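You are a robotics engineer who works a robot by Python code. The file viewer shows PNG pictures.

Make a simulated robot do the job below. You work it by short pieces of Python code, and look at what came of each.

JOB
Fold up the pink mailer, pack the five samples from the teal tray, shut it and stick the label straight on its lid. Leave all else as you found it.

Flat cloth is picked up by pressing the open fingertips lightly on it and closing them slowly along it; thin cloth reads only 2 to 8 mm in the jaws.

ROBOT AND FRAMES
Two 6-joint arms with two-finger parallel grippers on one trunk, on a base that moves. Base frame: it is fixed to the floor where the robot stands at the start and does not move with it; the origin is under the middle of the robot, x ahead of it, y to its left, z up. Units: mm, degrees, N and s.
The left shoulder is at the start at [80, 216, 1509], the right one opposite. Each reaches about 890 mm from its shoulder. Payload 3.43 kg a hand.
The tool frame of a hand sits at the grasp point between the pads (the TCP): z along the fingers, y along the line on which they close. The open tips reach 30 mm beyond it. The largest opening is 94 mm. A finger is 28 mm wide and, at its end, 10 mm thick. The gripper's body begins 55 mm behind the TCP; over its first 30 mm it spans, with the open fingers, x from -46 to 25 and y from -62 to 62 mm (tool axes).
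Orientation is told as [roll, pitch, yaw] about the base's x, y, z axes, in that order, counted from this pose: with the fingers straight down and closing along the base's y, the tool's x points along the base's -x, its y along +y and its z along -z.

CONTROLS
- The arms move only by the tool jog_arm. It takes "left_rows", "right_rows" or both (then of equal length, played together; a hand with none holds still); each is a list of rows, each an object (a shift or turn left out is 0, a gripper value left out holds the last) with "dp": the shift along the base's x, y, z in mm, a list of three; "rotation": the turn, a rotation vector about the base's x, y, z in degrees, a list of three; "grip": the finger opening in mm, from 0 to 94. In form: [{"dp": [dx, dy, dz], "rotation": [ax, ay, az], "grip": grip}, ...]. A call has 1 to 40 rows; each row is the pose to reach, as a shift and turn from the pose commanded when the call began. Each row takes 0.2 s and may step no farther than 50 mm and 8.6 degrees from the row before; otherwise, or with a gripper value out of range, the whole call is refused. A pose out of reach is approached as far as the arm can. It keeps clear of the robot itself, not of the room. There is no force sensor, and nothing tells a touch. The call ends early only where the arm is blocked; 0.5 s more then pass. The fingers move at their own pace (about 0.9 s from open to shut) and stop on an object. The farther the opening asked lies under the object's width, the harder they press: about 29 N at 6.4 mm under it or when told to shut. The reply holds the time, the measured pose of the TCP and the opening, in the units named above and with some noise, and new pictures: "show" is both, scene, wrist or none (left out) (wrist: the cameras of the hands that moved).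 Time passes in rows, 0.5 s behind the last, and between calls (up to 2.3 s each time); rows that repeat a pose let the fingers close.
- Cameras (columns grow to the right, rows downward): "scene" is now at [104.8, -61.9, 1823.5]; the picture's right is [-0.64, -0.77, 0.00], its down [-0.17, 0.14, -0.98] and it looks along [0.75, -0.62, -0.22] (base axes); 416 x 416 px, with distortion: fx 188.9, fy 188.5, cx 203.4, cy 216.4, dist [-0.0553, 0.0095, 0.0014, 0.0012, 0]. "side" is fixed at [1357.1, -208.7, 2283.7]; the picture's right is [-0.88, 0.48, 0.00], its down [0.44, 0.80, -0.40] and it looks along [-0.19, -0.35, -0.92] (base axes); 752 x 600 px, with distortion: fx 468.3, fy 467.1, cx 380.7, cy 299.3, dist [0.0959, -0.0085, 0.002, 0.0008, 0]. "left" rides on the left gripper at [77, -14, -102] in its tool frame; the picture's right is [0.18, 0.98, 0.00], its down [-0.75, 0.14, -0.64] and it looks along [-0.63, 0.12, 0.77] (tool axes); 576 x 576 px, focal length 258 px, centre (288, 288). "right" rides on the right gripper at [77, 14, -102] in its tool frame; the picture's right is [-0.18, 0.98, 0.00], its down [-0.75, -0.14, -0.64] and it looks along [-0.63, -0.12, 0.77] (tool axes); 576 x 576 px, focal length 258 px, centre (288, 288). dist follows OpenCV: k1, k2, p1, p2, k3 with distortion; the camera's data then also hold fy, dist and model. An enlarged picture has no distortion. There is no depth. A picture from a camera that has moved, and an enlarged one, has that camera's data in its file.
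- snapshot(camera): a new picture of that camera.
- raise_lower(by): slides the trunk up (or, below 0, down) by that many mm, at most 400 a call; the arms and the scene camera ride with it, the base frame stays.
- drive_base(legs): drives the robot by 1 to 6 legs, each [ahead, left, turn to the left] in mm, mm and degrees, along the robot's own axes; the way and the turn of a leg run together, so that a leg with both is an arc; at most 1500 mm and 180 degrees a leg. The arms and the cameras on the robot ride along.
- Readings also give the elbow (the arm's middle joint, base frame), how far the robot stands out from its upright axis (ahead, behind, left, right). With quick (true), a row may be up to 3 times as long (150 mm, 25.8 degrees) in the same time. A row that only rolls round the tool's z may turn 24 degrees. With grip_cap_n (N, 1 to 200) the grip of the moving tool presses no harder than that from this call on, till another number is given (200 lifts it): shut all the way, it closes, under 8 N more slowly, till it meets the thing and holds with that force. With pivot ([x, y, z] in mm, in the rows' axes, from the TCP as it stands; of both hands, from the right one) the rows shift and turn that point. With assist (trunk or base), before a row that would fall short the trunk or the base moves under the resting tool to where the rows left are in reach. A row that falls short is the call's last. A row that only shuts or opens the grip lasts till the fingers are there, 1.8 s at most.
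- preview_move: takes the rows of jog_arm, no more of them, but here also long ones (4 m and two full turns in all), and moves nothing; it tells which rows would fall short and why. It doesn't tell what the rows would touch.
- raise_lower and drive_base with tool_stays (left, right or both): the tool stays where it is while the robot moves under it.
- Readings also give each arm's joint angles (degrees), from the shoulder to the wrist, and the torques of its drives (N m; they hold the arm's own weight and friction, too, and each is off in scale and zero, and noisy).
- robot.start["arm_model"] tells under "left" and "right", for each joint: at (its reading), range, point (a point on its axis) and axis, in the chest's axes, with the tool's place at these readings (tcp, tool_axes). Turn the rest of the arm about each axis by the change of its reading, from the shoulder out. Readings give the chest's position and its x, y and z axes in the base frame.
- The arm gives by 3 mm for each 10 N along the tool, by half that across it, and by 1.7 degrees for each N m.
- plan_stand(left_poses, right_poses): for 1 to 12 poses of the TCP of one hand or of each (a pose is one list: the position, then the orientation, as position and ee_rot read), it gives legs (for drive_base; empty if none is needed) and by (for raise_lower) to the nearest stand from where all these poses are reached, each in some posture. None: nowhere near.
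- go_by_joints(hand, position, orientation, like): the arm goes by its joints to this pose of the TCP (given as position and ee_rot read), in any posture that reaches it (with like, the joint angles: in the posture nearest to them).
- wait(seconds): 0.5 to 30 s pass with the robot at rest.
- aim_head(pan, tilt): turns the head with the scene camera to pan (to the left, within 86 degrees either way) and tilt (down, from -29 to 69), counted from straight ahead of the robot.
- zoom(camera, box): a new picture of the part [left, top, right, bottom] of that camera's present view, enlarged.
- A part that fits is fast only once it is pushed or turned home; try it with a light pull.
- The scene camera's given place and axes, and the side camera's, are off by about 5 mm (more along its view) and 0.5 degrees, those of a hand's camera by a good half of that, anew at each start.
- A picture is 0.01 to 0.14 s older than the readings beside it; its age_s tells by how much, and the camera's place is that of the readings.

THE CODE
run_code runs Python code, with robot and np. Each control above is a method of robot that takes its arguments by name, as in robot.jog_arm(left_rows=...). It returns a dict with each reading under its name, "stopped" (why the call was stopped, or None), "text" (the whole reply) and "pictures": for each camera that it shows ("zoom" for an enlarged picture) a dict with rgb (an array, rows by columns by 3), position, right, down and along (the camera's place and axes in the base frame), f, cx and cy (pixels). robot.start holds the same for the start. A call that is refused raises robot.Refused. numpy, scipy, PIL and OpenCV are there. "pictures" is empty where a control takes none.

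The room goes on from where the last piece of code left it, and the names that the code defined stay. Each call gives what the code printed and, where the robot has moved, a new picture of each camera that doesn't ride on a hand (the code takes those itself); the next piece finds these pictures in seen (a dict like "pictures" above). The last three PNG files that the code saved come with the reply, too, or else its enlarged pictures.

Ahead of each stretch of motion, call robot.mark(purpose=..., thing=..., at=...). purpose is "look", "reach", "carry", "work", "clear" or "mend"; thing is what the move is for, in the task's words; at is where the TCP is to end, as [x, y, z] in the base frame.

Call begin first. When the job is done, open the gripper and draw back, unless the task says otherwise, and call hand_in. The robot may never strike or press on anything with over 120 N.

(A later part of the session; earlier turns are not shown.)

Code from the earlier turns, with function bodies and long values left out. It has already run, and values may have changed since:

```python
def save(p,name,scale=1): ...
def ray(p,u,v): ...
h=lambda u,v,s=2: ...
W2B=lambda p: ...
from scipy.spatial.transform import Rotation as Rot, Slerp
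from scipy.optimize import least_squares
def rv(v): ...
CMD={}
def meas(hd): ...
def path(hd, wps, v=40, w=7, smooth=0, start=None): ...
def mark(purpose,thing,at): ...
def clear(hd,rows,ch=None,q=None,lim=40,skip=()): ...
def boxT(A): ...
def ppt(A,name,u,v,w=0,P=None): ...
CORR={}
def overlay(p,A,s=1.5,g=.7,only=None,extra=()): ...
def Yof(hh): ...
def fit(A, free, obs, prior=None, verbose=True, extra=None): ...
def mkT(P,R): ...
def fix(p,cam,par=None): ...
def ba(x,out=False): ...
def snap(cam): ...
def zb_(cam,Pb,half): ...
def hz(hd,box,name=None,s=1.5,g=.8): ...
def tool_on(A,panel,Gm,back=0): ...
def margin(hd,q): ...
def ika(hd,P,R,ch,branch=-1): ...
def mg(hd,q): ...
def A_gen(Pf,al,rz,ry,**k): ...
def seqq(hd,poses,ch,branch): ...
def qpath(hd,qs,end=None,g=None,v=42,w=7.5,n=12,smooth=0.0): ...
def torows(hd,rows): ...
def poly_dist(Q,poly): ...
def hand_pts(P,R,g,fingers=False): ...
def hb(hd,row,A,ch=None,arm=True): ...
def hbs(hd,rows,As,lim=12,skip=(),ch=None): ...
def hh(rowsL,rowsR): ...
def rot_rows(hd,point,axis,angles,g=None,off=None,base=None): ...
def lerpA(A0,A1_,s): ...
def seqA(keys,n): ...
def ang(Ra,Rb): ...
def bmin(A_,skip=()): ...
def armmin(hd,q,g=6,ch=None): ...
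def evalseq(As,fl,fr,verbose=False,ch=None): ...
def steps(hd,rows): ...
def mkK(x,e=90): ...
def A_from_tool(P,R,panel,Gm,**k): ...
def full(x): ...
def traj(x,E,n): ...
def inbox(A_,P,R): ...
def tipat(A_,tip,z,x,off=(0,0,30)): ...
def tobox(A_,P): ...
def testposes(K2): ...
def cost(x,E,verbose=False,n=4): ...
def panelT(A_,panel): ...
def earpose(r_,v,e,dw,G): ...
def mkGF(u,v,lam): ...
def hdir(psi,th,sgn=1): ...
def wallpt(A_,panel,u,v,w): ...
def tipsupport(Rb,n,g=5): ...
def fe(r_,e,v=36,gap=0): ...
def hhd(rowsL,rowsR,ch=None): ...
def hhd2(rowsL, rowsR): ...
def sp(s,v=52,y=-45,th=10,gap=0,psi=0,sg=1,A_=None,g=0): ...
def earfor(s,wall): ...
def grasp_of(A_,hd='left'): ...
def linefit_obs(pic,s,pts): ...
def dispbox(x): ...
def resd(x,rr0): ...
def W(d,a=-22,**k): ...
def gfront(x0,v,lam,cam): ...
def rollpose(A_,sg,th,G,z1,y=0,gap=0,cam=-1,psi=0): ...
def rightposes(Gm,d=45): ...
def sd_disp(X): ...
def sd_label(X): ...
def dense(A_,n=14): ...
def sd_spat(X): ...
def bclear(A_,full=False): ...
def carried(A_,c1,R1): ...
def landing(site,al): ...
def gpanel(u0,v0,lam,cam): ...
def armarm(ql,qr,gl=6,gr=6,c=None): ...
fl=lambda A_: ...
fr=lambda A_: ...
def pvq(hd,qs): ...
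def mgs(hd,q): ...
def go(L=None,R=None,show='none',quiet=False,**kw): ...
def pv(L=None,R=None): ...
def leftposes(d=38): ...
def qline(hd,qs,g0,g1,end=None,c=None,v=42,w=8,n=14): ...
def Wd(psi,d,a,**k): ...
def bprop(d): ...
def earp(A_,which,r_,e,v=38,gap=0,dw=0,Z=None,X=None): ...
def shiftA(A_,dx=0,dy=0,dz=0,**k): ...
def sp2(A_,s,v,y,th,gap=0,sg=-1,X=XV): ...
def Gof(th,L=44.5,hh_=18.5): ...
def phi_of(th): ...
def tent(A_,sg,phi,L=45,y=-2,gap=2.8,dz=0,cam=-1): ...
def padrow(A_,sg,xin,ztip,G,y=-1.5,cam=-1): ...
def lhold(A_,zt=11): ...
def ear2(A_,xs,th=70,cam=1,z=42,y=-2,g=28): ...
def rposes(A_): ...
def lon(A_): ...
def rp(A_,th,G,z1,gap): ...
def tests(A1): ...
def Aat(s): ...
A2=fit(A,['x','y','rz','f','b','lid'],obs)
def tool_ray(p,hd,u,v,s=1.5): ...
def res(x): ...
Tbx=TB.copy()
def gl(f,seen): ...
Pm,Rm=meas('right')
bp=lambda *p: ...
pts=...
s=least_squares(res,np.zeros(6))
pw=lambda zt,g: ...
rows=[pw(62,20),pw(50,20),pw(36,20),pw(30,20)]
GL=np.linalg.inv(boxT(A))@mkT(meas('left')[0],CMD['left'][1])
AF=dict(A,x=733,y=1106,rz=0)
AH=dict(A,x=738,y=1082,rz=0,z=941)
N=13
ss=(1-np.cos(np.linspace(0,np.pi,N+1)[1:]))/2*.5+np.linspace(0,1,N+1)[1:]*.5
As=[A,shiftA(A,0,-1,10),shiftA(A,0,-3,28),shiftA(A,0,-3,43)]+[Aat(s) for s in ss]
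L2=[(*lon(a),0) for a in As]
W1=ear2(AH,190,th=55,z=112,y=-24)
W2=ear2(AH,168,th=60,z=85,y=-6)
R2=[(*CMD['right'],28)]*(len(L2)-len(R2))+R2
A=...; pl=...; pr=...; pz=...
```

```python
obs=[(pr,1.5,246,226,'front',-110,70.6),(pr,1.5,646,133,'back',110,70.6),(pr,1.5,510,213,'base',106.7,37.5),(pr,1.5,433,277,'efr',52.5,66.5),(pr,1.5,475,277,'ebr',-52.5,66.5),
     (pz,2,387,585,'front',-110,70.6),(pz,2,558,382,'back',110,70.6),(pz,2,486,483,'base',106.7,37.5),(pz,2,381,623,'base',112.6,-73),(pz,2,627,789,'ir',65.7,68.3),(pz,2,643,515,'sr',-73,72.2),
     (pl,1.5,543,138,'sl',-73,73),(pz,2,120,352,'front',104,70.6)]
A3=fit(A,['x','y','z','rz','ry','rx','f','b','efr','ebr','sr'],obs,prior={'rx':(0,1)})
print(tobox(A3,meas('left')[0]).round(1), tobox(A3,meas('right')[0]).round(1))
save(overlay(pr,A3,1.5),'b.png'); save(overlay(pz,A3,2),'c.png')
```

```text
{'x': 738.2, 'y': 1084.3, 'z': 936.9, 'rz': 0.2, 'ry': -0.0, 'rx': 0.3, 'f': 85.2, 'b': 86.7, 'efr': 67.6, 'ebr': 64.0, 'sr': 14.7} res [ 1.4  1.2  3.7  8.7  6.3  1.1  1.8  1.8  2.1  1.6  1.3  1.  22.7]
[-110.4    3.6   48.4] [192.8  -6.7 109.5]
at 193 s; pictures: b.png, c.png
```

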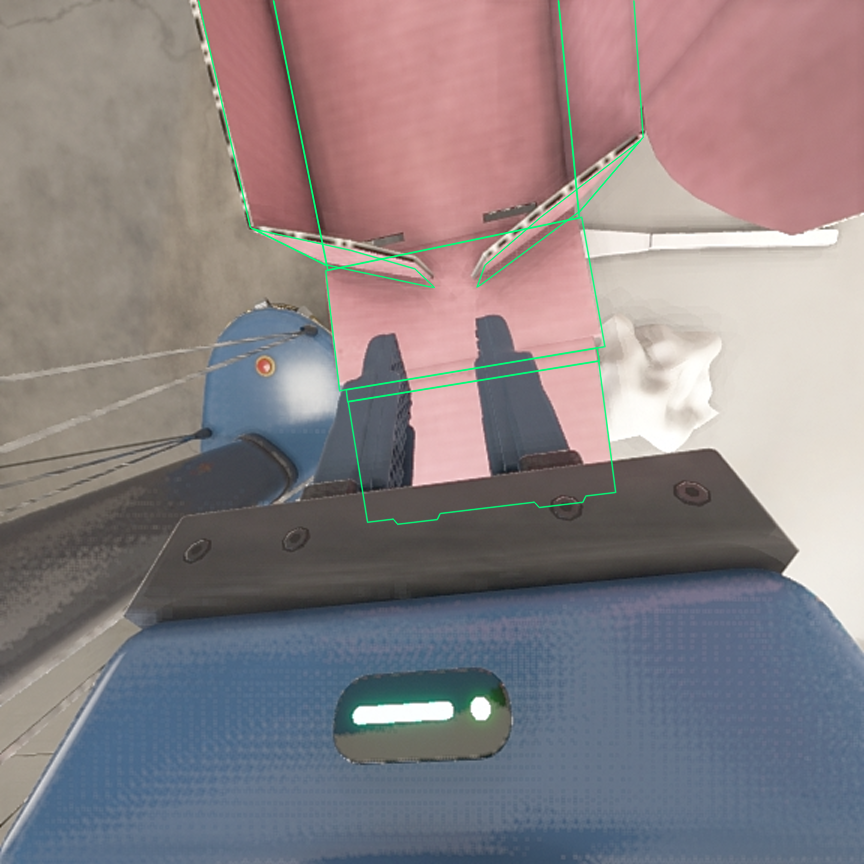

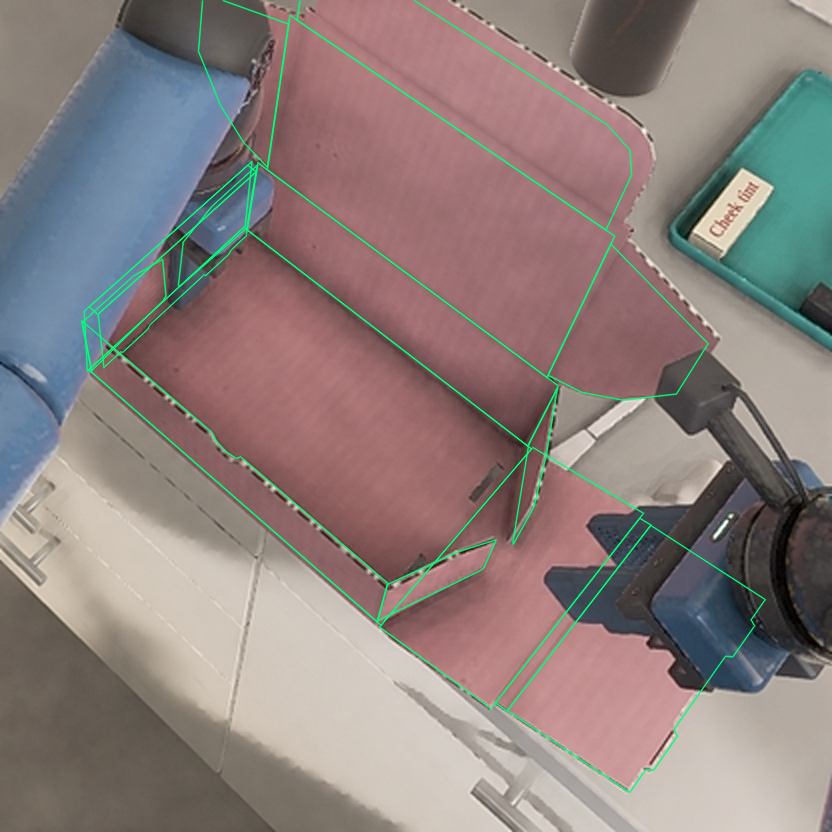

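```python
A=dict(A3,z=938,b=84.5,lid=1,rx=0,ry=0)
R3=path('right',[ear2(A,148,th=63,z=50,y=-1)+(25,),ear2(A,100,th=65,z=46,y=-1)+(12,)],smooth=.5)
clear('right',R3); hbs('right',R3,A,lim=15,skip=[('efr','fing'),('ebr','fing')]); hhd2([(*CMD['left'],13)],R3)
if pv(R=R3):
    mark('work','right ears of the pink mailer',R3[-1][0]); r=go(R=R3+R3[-1:])
    Ae=dict(A,efr=98,ebr=98,sr=40)
    pr=snap('right'); save(overlay(pr,Ae,1.5),'b.png')
    pz=zb_('scene',inbox(A,[130,0,60],np.eye(3))[0],150); save(overlay(pz,Ae,2),'c.png')
```

```text
right n 6 ikerr 0.0 jump 4 min [  2. -12.   0. 113.  20. -95. 121.] max [ 13.  -7.   0. 121.  25. -91. 130.] end [  2.  -7.   0. 113.  20. -91. 130.]
  clearances {}
   right to blank {}
   L-R {}
  preview: every row is in reach
t 195.2 chest [1016.8  638.5 1503. ] head 38.96
left P [ 627.6 1087.2  985.5] err [-1.2 -0.5 -1. ] rerr [-0.2  1.2  0.7] z [-0.02, -0.0, -1.0] x [0.01, -1.0, 0.0] gap 13.1 q [-21.0, 34.0, 0.0, 57.0, -1.0, -90.0, -17.0] tq [0.66, 14.08, 0.21, 7.76, 0.23, -0.19, -0.19]
right P [ 861.8 1085.  1006.4] err [ 1.   1.3 -0.1] rerr [ 0.3 -0.  -0.5] z [-0.42, 0.01, -0.91] x [-0.91, 0.0, 0.42] gap 27.6 q [2.0, -6.0, 0.0, 113.0, 20.0, -90.0, 130.0] tq [0.77, 9.08, 0.64, 9.96, 0.5, 0.84, 0.01]
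at 195 s; pictures: scene, side, b.png, c.png
```

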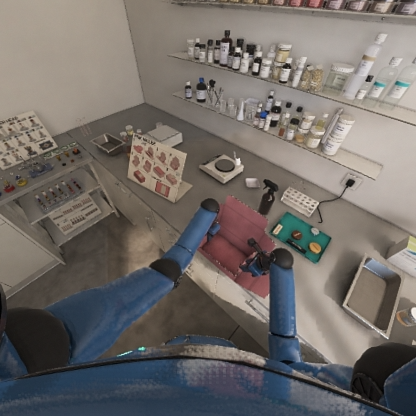

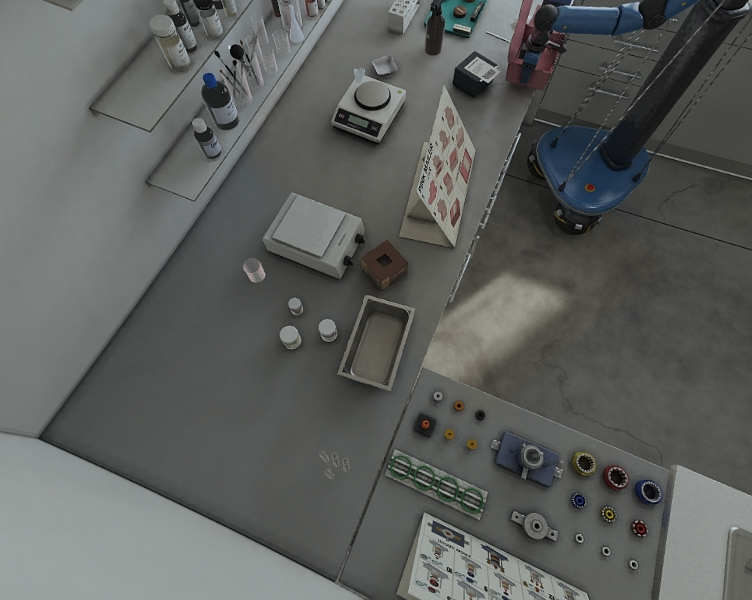

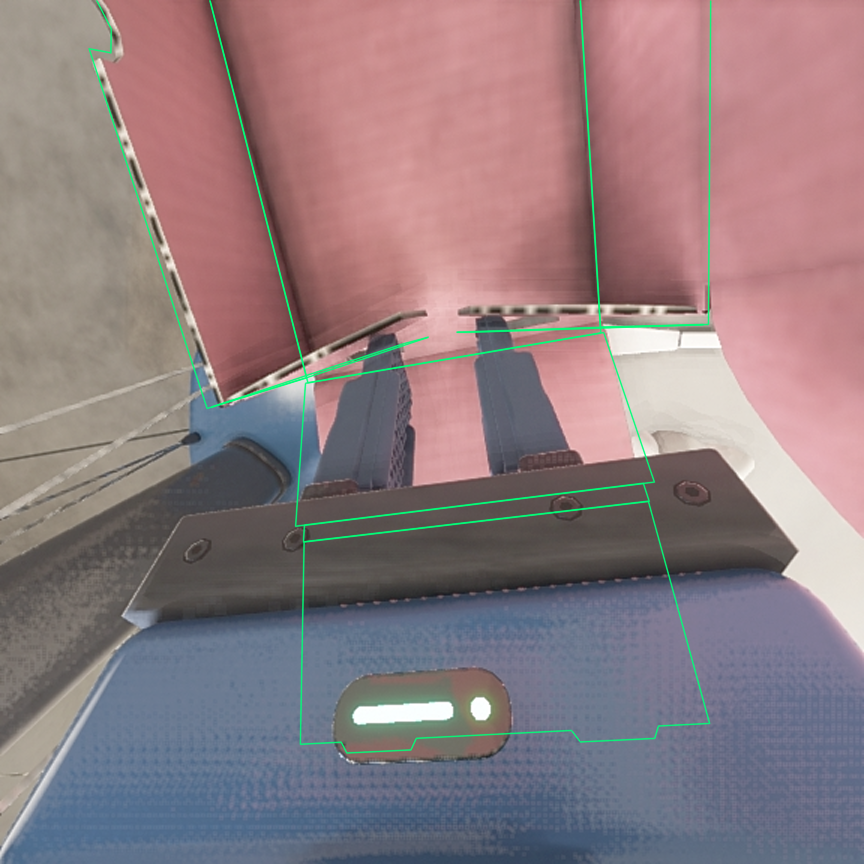

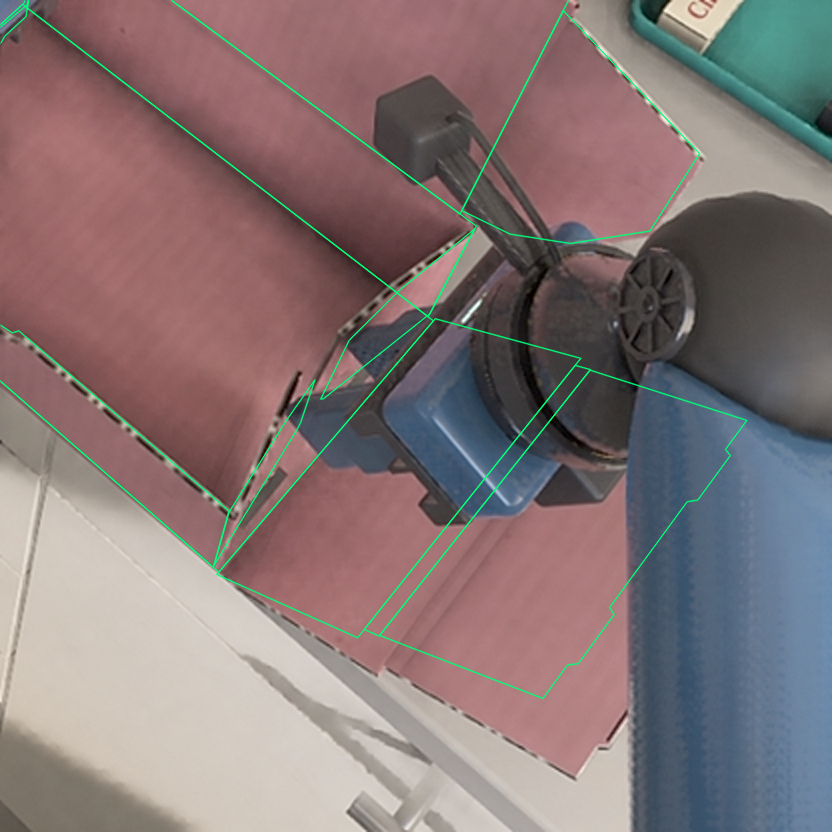

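```python
A4=fit(dict(Ae,sr=25),['sr'],[(pz,2,575,777,'ir',65.7,68.3),(pz,2,378,674,'sr',73,72.2)])
R3=path('right',[ear2(A,86,th=68,z=36,y=0,g=34)+(10,),ear2(A,71,th=70,z=28,y=0,g=54)+(10,),ear2(A,66,th=70,z=26,y=0,g=72)+(10,),ear2(A,66,th=70,z=26,y=0,g=86)+(10,)],smooth=0)
clear('right',R3); hbs('right',R3,dict(A,sr=23),lim=10,skip=[('efr','fing'),('ebr','fing')]); hhd2([(*CMD['left'],13)],R3)
if pv(R=R3):
    r=go(R=R3+R3[-1:])
    Ae=dict(A,efr=160,ebr=160,sr=23)
    pr=snap('right'); save(overlay(pr,Ae,1.5,only=['base','front','back','efr','ebr']),'b.png'); p1=hz('left',[260,60,400,200],'a.png')
    pz=zb_('scene',inbox(A,[100,0,60],np.eye(3))[0],150); save(overlay(pz,Ae,2,only=['base','front','back','efr','ebr','sr','ir']),'c.png')
```

```text
{'sr': 23.5} res [0.9 1.7]
right n 5 ikerr 0.0 jump 2 min [ -5.  -5.   0. 105.  14. -91. 131.] max [  0.  -1.   0. 111.  18. -90. 135.] end [ -5.  -1.   0. 105.  14. -90. 135.]
  clearances {}
   right to blank {}
   L-R {}
  preview: every row is in reach
t 196.5 chest [1017.5  638.1 1503.1] head 38.95
left P [ 627.2 1087.2  984.8] err [-1.6 -0.4 -1.7] rerr [-0.1  1.4  0.5] z [-0.02, -0.0, -1.0] x [0.01, -1.0, 0.0] gap 13.0 q [-21.0, 34.0, 0.0, 57.0, -1.0, -90.0, -17.0] tq [-0.3, 14.78, -0.16, 7.05, 0.46, -0.3, 0.07]
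right P [ 825.2 1087.1  987.7] err [ 0.4  2.5 -0.7] rerr [ 0.6  0.  -0.5] z [-0.34, 0.01, -0.94] x [-0.94, 0.0, 0.34] gap 85.8 q [-5.0, -1.0, 0.0, 105.0, 14.0, -89.0, 135.0] tq [0.33, 9.38, 0.62, 10.12, 0.52, 0.67, 0.0]
at 197 s; pictures: scene, side, b.png, a.png, c.png
```

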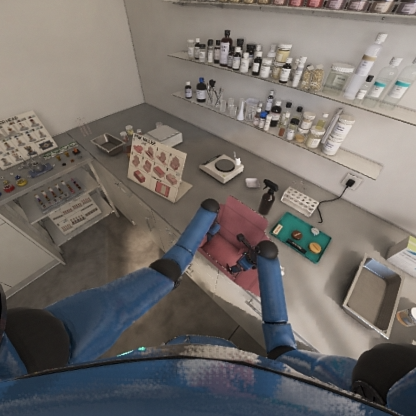

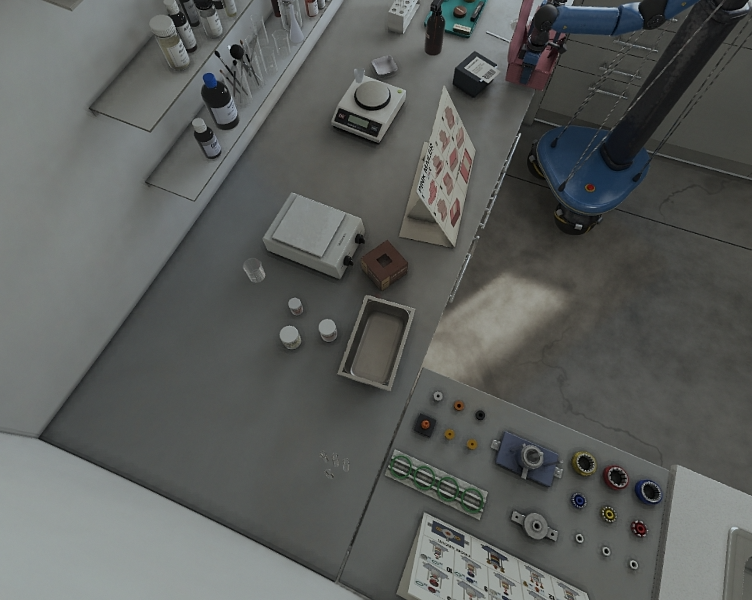

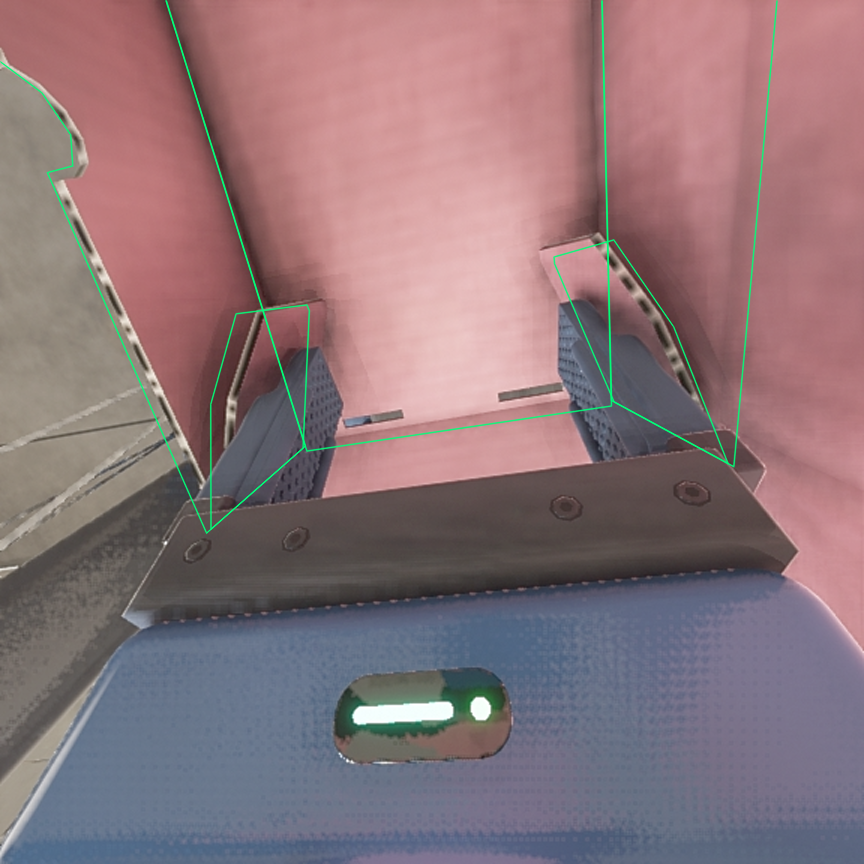

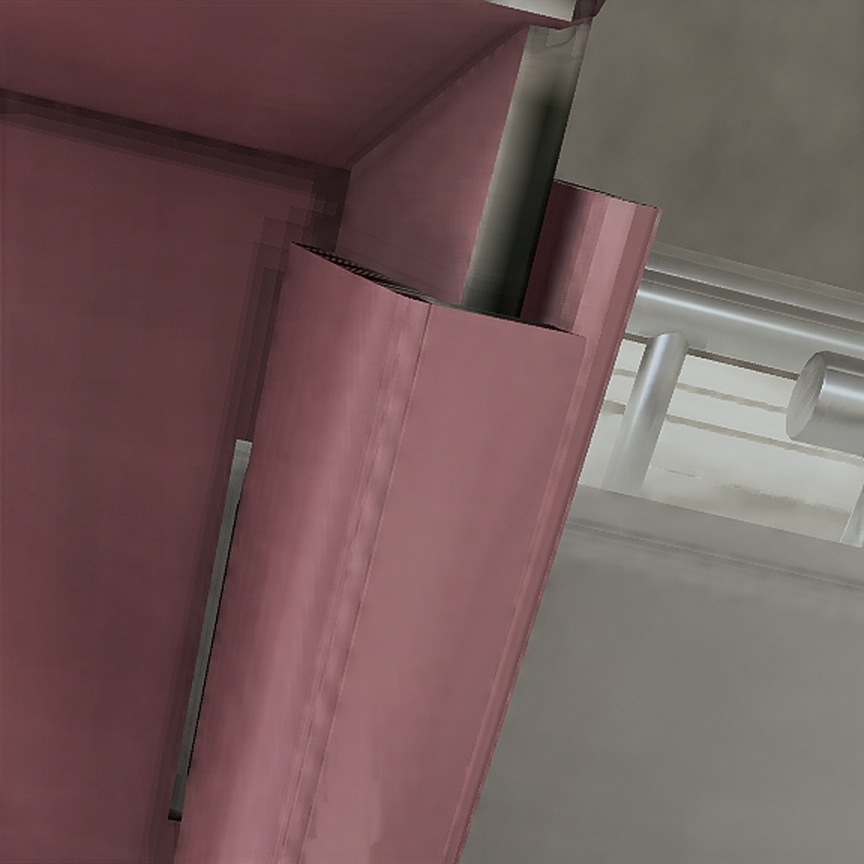

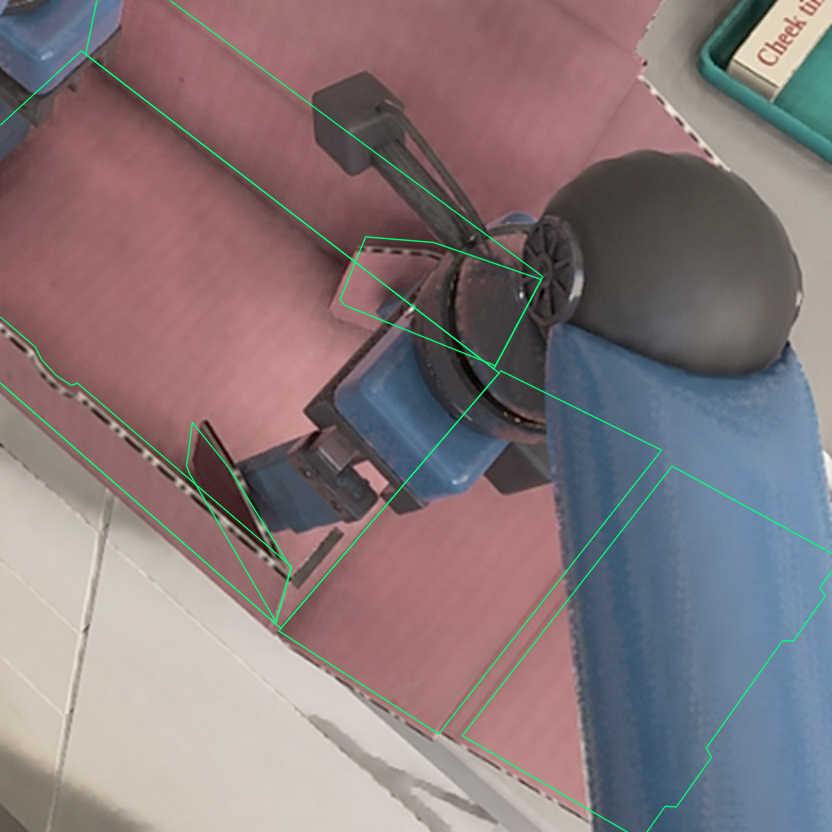

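```python
XF=[0,-1,0]
def spr(s,v,th=-10,gap=0): return sp2(A,s,v,-1,th,gap=gap,sg=1,X=XF)
Ra=path('right',[ear2(A,56,th=70,z=26,y=-1,g=94)+(8,)]); 
e_out=ear2(A,150,th=58,z=82,y=-3,g=20)
S0=spr(23,158,-12,gap=9); S0=(S0[0]+[6,0,0],S0[1],0)
sl_=Slerp([0,1],Rot.from_matrix([e_out[1],S0[1]]))
m1=(inbox(A,[245,-3,112],np.eye(3))[0],sl_(.5).as_matrix(),6); m2=(inbox(A,[300,-2,85],np.eye(3))[0],sl_(.85).as_matrix(),0)
Rb_=path('right',[ear2(A,72,th=69,z=32,y=-1,g=54)+(15,),ear2(A,90,th=66,z=42,y=-1,g=32)+(15,),e_out+(28,),m1,m2,S0],v=35,w=8,start=Ra[-1],smooth=.5)
R4=Ra+Ra[-1:]+Rb_
print(tobox(A,S0[0]).round()); Q=clear('right',R4); hbs('right',R4,dict(A,sr=23),lim=12,skip=[('efr','fing'),('ebr','fing')]); pv(R=R4)
```

```text
[302.  -1.  48.]
right n 21 ikerr 0.0 jump 12 min [  -6.  -23.    0.   87.   14. -109.  -19.] max [ 62.  -0.   0. 125.  72. -85. 137.] end [  62.  -10.    0.   87.   72. -109.  -19.]
  clearances {'bench': (37, 'hand', 20)}
   right to blank {('front', 'fing'): (11.5, 2)}
  preview: right hand would fall short: row 12, 13, 14, 15, 16, 17, 18, 19, 20, 21 (row 12: the arm would meet the robot's body; short by 5.0 mm and 3.0 degrees; another posture of the arm reaches the last pose; with assist the robot looks for a place from which the rows are in reach)
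at 197 s; pictures: scene, side
```

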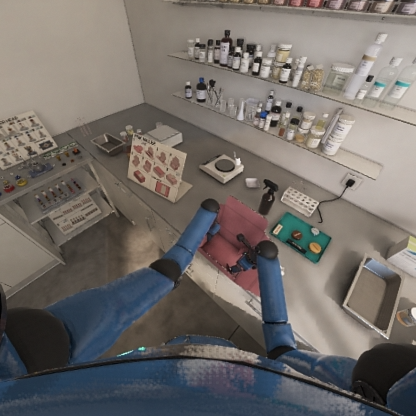

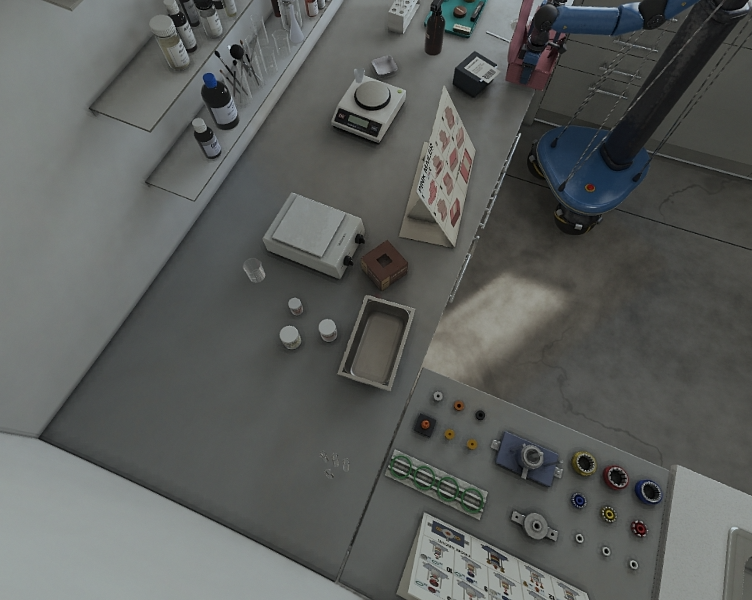

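```python
print(Q[8:].round().astype(int))
def yawed(p,psi,tip=30):
    R=rv([0,0,psi])@p[1]; t=p[0]+p[1][:,2]*tip; return (t-R[:,2]*tip,R,p[2])
def tipB(t,R,g): return (inbox(A,t,np.eye(3))[0]-R[:,2]*30,R,g)
for psi in (15,22):
    S0y=yawed(S0,psi*.6); e_out=yawed(ear2(A,150,th=58,z=66,y=-1,g=20),psi*.3)
    sl_=Slerp([0,1],Rot.from_matrix([ear2(A,150,th=58)[1],S0[1]]))
    m1=yawed(tipB([218,4,80],sl_(.5).as_matrix(),6),psi); m2=yawed(tipB([270,4,72],sl_(.88).as_matrix(),0),psi)
    Rb_=path('right',[ear2(A,72,th=69,z=32,y=-1,g=54)+(15,),ear2(A,90,th=66,z=42,y=-1,g=32)+(15,),e_out+(28,),m1,m2,S0y],v=35,w=8,start=Ra[-1],smooth=.4)
    R4=Ra+Ra[-1:]+Rb_
    Q=clear('right',R4); hbs('right',R4,dict(A,sr=23),lim=12,skip=[('efr','fing'),('ebr','fing')]); ok=pv(R=R4)
    if ok: break
```

```text
[[  16  -14    0  123   30  -92  115]
 [  20  -17    0  124   33  -89  105]
 [  24  -19    0  125   37  -87   94]
 [  28  -21    0  125   41  -86   82]
 [  34  -22    0  124   46  -85   70]
 [  39  -23    0  123   51  -87   58]
 [  44  -23    0  120   56  -89   46]
 [  49  -22    0  117   61  -92   34]
 [  54  -21    0  112   65  -96   23]
 [  58  -19    0  108   68 -101   13]
 [  61  -16    0  102   70 -105    3]
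 [  62  -13    0   95   71 -107   -8]
 [  62  -10    0   87   72 -109  -19]]
right n 22 ikerr 0.5 jump 12 min [  -6.  -16.    0.   82.   14. -115.  -21.] max [ 59.  -0.   0. 119.  70. -89. 137.] end [  59.   -5.    0.   82.   70. -114.  -21.]
  clearances {'bench': (37, 'hand', 21)}
   right to blank {('front', 'fing'): (11.5, 2), ('ir', 'fing'): (5.3, 17)}
  preview: every row is in reach
at 197 s; pictures: scene, side
```

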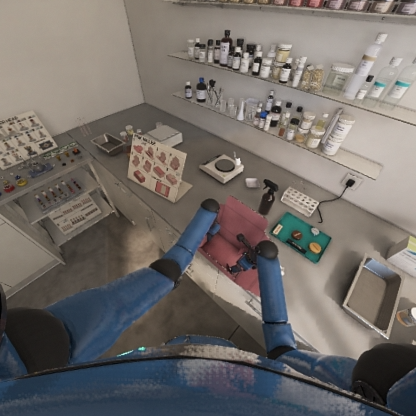

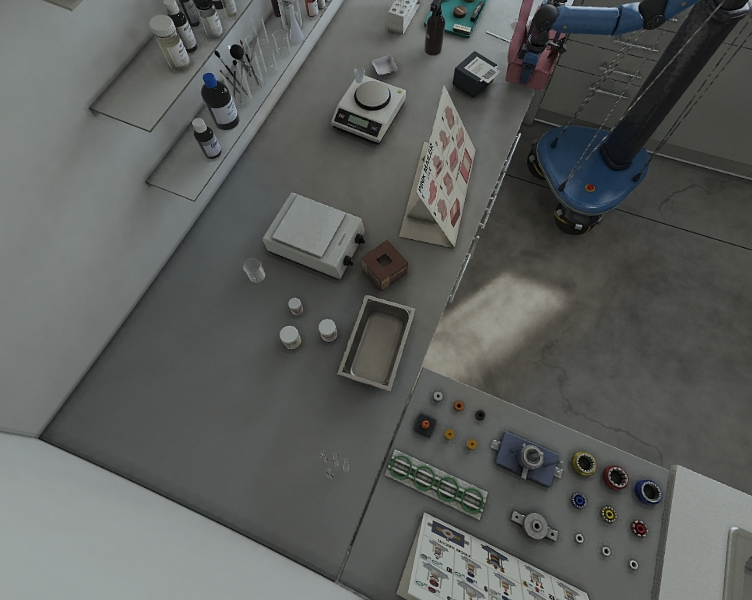

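```python
psi=15; S0y=yawed(S0,2); m1=yawed(tipB([218,4,82],sl_(.5).as_matrix(),6),14); m2=yawed(tipB([272,2,76],sl_(.86).as_matrix(),0),9)
Rb_=path('right',[ear2(A,72,th=69,z=32,y=-1,g=54)+(15,),ear2(A,90,th=66,z=42,y=-1,g=32)+(15,),e_out+(28,),m1,m2,S0y],v=35,w=8,start=Ra[-1],smooth=.4)
R4=Ra+Ra[-1:]+Rb_
Q=clear('right',R4); hbs('right',R4,dict(A,sr=23),lim=12,skip=[('efr','fing'),('ebr','fing')])
if pv(R=R4):
    r=go(R=R4[:len(Ra)+1+6],quiet=True)
    if not r['stopped']:
        mark('reach','right side flap of the pink mailer',R4[-1][0]); r=go(R=R4[len(Ra)+7:])
    Ae=dict(A,efr=80,ebr=80,sr=23)
    pr=snap('right'); save(overlay(pr,Ae,1.5,only=['base','front','back','efr','ebr','sr','ir']),'b.png')
    pz=zb_('scene',inbox(A,[160,0,40],np.eye(3))[0],150); save(overlay(pz,Ae,2,only=['base','front','back','efr','ebr','sr','ir']),'c.png')
```

```text
right n 21 ikerr 0.0 jump 13 min [  -6.  -16.    0.   86.   14. -111.  -20.] max [ 61.  -0.   0. 119.  72. -89. 137.] end [  61.   -9.    0.   86.   72. -110.  -20.]
  clearances {'bench': (37, 'hand', 20)}
   right to blank {('front', 'fing'): (11.5, 2), ('ir', 'fing'): (8.4, 16)}
  preview: right hand would fall short: row 14, 15, 16, 17, 18, 19, 20, 21 (row 14: the arm would meet the robot's body; short by 4.0 mm and 3.0 degrees; another posture of the arm reaches the last pose; with assist the robot looks for a place from which the rows are in reach)
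at 197 s; pictures: scene, side
```

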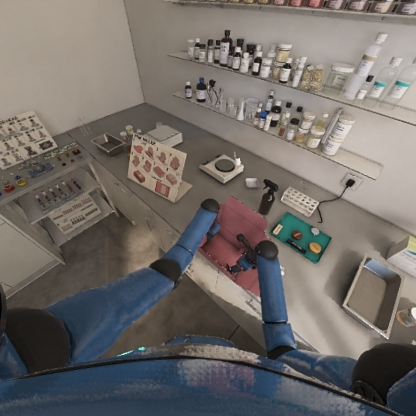

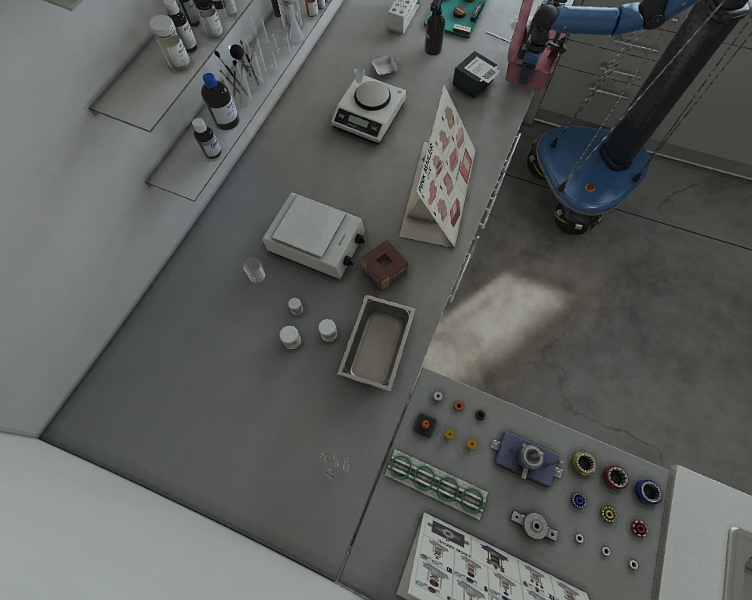

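```python
S0y=yawed(S0,3); S0y=(S0y[0]+[0,14,0],S0y[1],0); m1=yawed(tipB([216,22,82],sl_(.5).as_matrix(),6),16); m2=yawed(tipB([272,22,76],sl_(.86).as_matrix(),0),9)
Rb_=path('right',[ear2(A,72,th=69,z=32,y=-1,g=54)+(15,),ear2(A,90,th=66,z=42,y=-1,g=32)+(15,),e_out+(28,),m1,m2,S0y],v=35,w=8,start=Ra[-1],smooth=.4)
R4=Ra+Ra[-1:]+Rb_
Q=clear('right',R4); hbs('right',R4,dict(A,sr=23),lim=12,skip=[('efr','fing'),('ebr','fing')]); ok=pv(R=R4)
def spr(s,v,th=-10,gap=0,y=8): return sp2(A,s,v,y,th,gap=gap,sg=1,X=XF)
R5=path('right',[spr(22,105,-12,1),spr(35,82,-10),spr(50,68,-8),spr(70,66,-6),spr(88,66,-6)],v=18,start=R4[-1],smooth=.4)
R6=path('right',[rp(A,6,25,58,6),rp(A,6,63,54,3)]+[rp(A,th,Gof(th)+4*th/90,54,0) for th in (14,22,30,38,45,52,60,68,75)],v=12,w=6,start=R5[-1])
Q=clear('right',R4+R5+R6); print(Q[len(R4):].round().astype(int)[::2]); pv(R=R4+R5+R6)
```

```text
right n 21 ikerr 0.0 jump 13 min [  -6.  -14.    0.   83.   14. -110.  -19.] max [ 60.  -0.   0. 118.  72. -89. 137.] end [  60.   -7.    0.   83.   72. -110.  -19.]
  clearances {'bench': (37, 'hand', 20)}
   right to blank {('front', 'fing'): (11.5, 2), ('ir', 'fing'): (7.9, 16)}
  preview: every row is in reach
right n 45 ikerr 0.0 jump 13 min [  -6.  -15.    0.   83.   11. -110.  -19.] max [ 60.   1.   0. 118.  87. -74. 137.] end [  -6.    1.    0.  111.   11. -101.   48.]
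  clearances {'bench': (24, 'hand', 24), 'tissue': (15, 'hand', 27)}
[[  57   -8    0   84   73 -106  -19]
 [  51  -10    0   84   75  -99  -19]
 [  45  -11    0   85   78  -93  -17]
 [  39  -12    0   86   82  -88  -16]
 [  32  -12    0   87   86  -82  -14]
 [  29  -13    0   90   86  -79  -12]
 [  26  -15    0   97   81  -76   -5]
 [  22  -15    0  105   67  -74    7]
 [  16  -14    0  111   52  -76   20]
 [  10  -11    0  115   38  -81   31]
 [   3   -7    0  115   26  -88   40]
 [  -3   -2    0  113   16  -97   46]]
  preview: every row is in reach
at 197 s; pictures: scene, side
```

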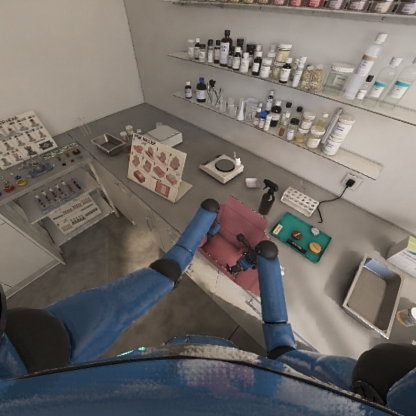

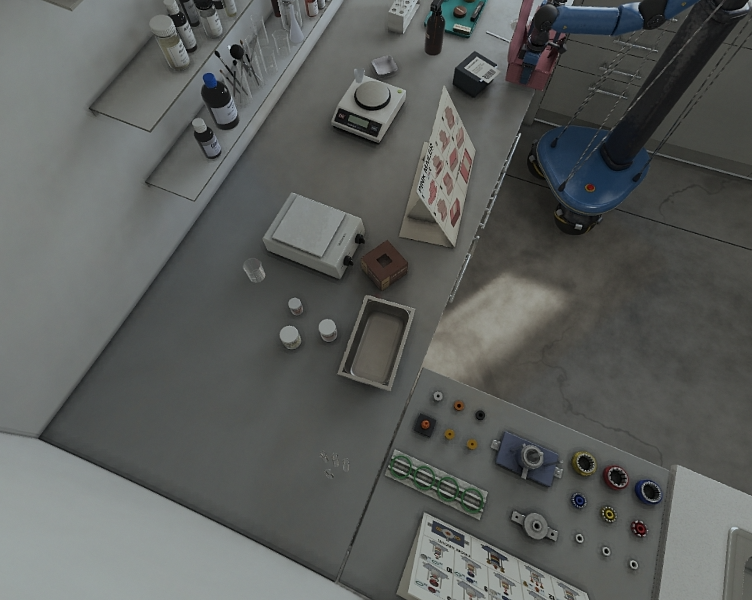

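```python
k=len(Ra)+1+4
r=go(R=R4[:k],quiet=True)
if not r['stopped']:
    mark('reach','right side flap of the pink mailer',R4[-1][0]); r=go(R=R4[k:])
Ae=dict(A,efr=80,ebr=80,sr=23)
pr=snap('right'); save(overlay(pr,Ae,1.5,only=['base','front','back','efr','ebr','sr','ir']),'b.png')
pz=zb_('scene',inbox(A,[160,0,40],np.eye(3))[0],150); save(overlay(pz,Ae,2,only=['base','front','back','efr','ebr','sr','ir']),'c.png')
```

```text
t 201.9 chest [1018.   638.3 1503.2] head 38.96
left P [ 626.1 1087.9  984.1] err [-2.7  0.3 -2.4] rerr [-0.1  1.   0.5] z [-0.02, -0.0, -1.0] x [0.01, -1.0, 0.0] gap 13.0 q [-21.0, 34.0, 0.0, 57.0, -1.0, -91.0, -17.0] tq [0.38, 13.93, 0.03, 7.11, 0.02, -0.04, 0.12]
right P [1038.3 1101.1  986.3] err [-1.7  1.2  0.4] rerr [-0.2  0.5 -0. ] z [-0.98, -0.06, -0.2] x [0.06, -1.0, 0.0] gap 0.0 q [60.0, -6.0, 0.0, 82.0, 72.0, -110.0, -19.0] tq [-0.06, 6.13, 0.63, 8.66, 0.97, -0.3, 0.1]
at 202 s; pictures: scene, side, b.png, c.png
```

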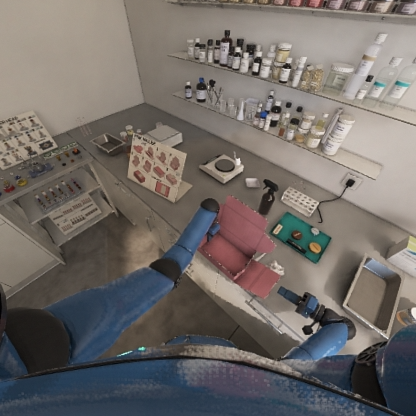

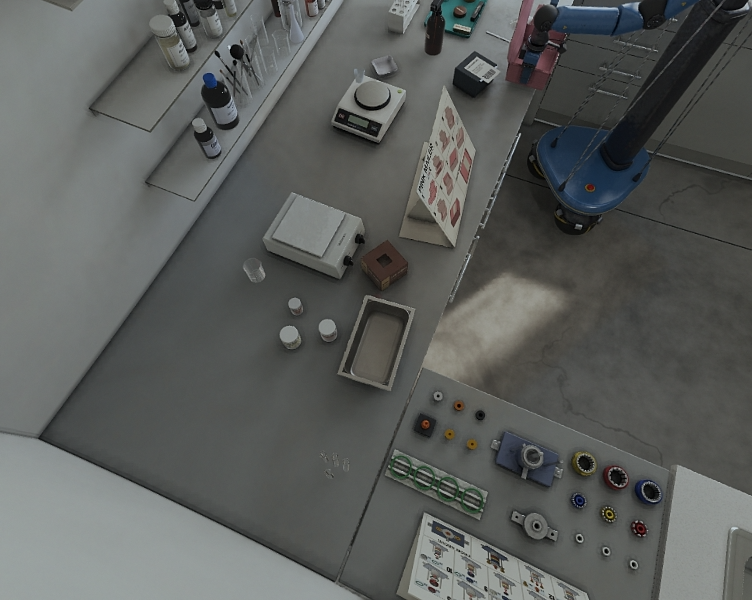

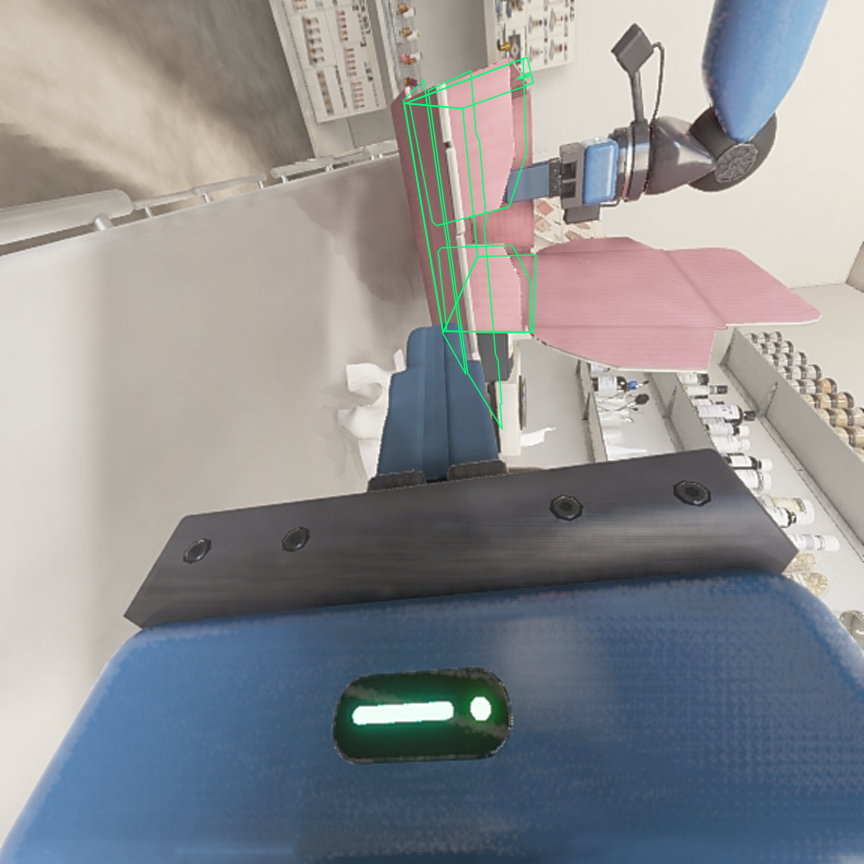

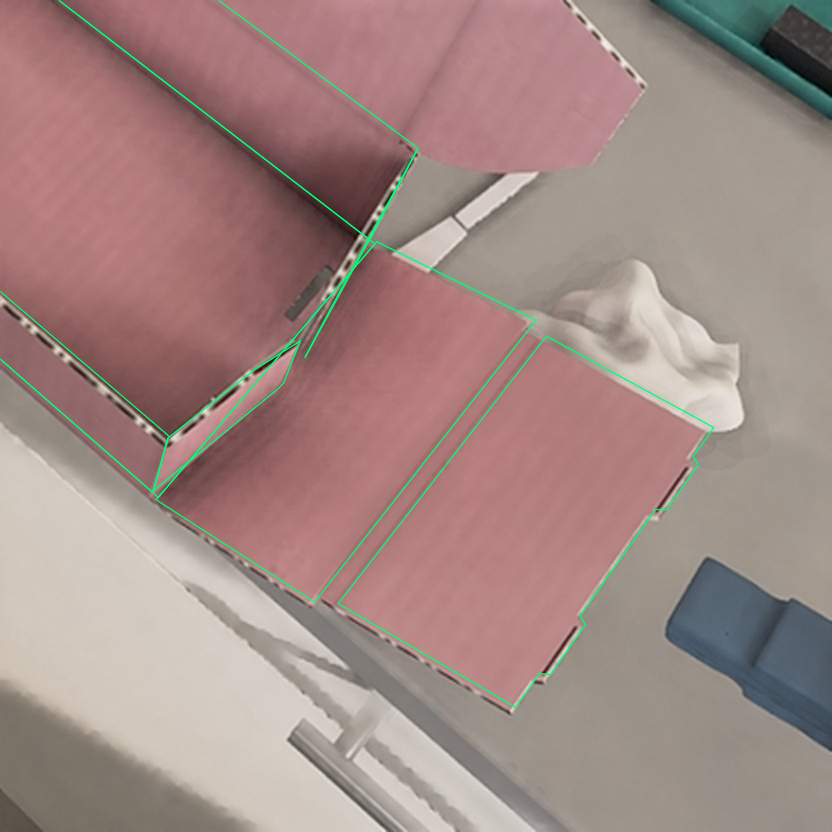

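```python
obs=[(pr,1.5,440,87,'ir',65.7,68.3),(pr,1.5,392,100,'base',112.6,-73),(pr,1.5,528,336,'back',110,70.6),(pr,1.5,406,90,'sr',73,72.2),
     (pz,2,168,441,'front',-110,70.6),(pz,2,416,153,'back',110,70.6),(pz,2,309,294,'base',106.7,37.5),(pz,2,156,499,'base',112.6,-73),(pz,2,512,711,'ir',65.7,68.3),(pz,2,707,430,'ir',-65.7,68.3),(pz,2,314,606,'sr',73,72.2),(pz,2,298,344,'efr',52.5,66.5)]
Pl=meas('left')[0]
def ex(B): return (tobox(B,Pl)-GL[:3,3])*.7
A4=fit(Ae,['x','y','z','rz','ry','rx','f','b','efr','sr'],obs,prior={'rx':(0,1)},extra=ex)
save(overlay(pr,A4,1.5,only=['base','front','back','efr','ebr','sr','ir']),'b.png')
print(tobox(A4,meas('right')[0]).round(1),ppt(A4,'ir',0,71).round())
```

```text
{'x': 736.9, 'y': 1084.1, 'z': 935.4, 'rz': 0.8, 'ry': 1.4, 'rx': 0.5, 'f': 85.6, 'b': 83.2, 'efr': 80.6, 'sr': 23.0} res [0.1 2.3 1.7 0.8 0.8 1.3 0.9 1.4 0.3 0.3 0.5 0.3]
[300.3  13.2  58.1] [ 989. 1087.  988.]
at 202 s; pictures: b.png
```

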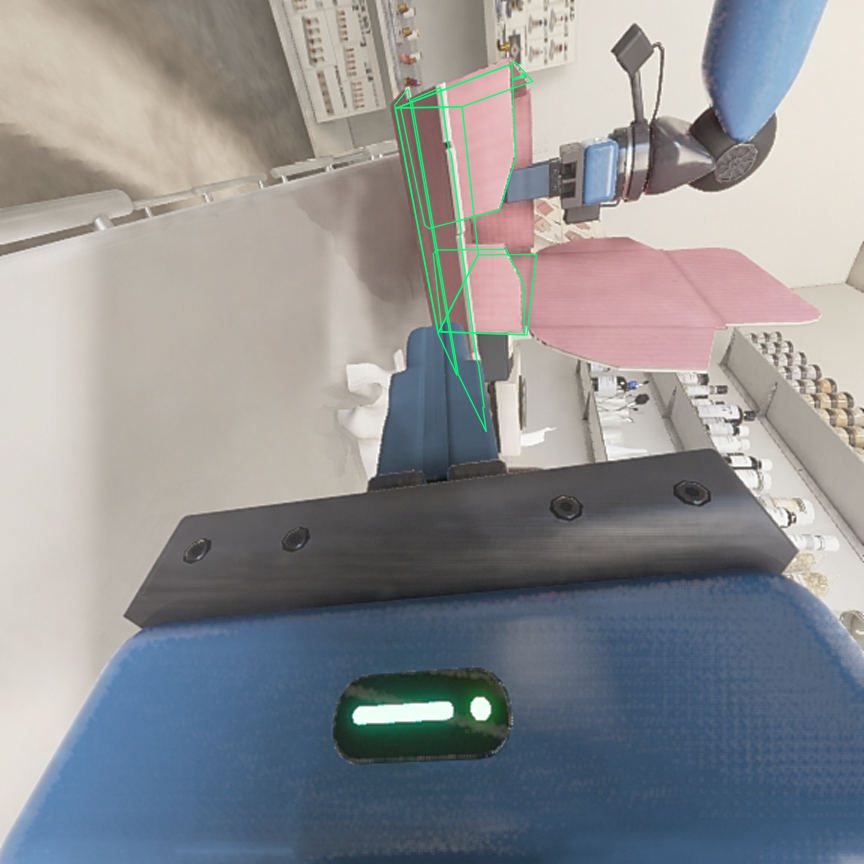

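```python
A=dict(A4)
R5=path('right',[spr(23,152,-13,8,y=12),spr(23,104,-13,1,y=8),spr(36,82,-11,y=4),spr(50,69,-9,y=2),spr(62,66,-8,y=0)],v=18,smooth=.35)
Q=clear('right',R5,lim=30)
if pv(R=R5):
    mark('work','right side wall of the pink mailer',R5[-1][0]); r=go(R=R5)
    Ae=dict(A,efr=86,ebr=86,sr=62)
    pr=snap('right'); save(overlay(pr,Ae,1.5,only=['base','front','back','efr','ebr','sr','ir']),'b.png')
    pz=zb_('scene',inbox(A,[130,0,60],np.eye(3))[0],150); save(overlay(pz,Ae,2,only=['base','front','back','efr','ebr','sr','ir']),'c.png')
```

```text
right n 8 ikerr 0.0 jump 4 min [  36.  -12.    0.   82.   73. -106.  -21.] max [ 58.  -8.   0.  85.  84. -86. -17.] end [ 36. -12.   0.  85.  84. -86. -17.]
  clearances {'bench': (16, 'hand', 3), 'tissue': (16, 'hand', 6)}
  preview: every row is in reach
t 203.8 chest [1017.7  637.9 1503.1] head 38.95
left P [ 625.6 1087.5  983.5] err [-3.2 -0.2 -3. ] rerr [-0.3  1.7  0.3] z [-0.03, -0.01, -1.0] x [0.01, -1.0, 0.01] gap 13.1 q [-21.0, 34.0, 0.0, 57.0, -2.0, -90.0, -17.0] tq [0.07, 15.2, 0.04, 7.99, 0.6, -0.13, 0.41]
right P [ 917.6 1088.5  990.4] err [-0.3  2.4  0.3] rerr [-0.4  0.4  0.1] z [-0.99, -0.02, -0.11] x [0.02, -1.0, -0.0] gap 0.0 q [36.0, -11.0, 0.0, 84.0, 85.0, -86.0, -17.0] tq [0.24, 4.28, 0.51, 7.96, 0.86, -0.45, 0.07]
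at 204 s; pictures: scene, side, b.png, c.png
```

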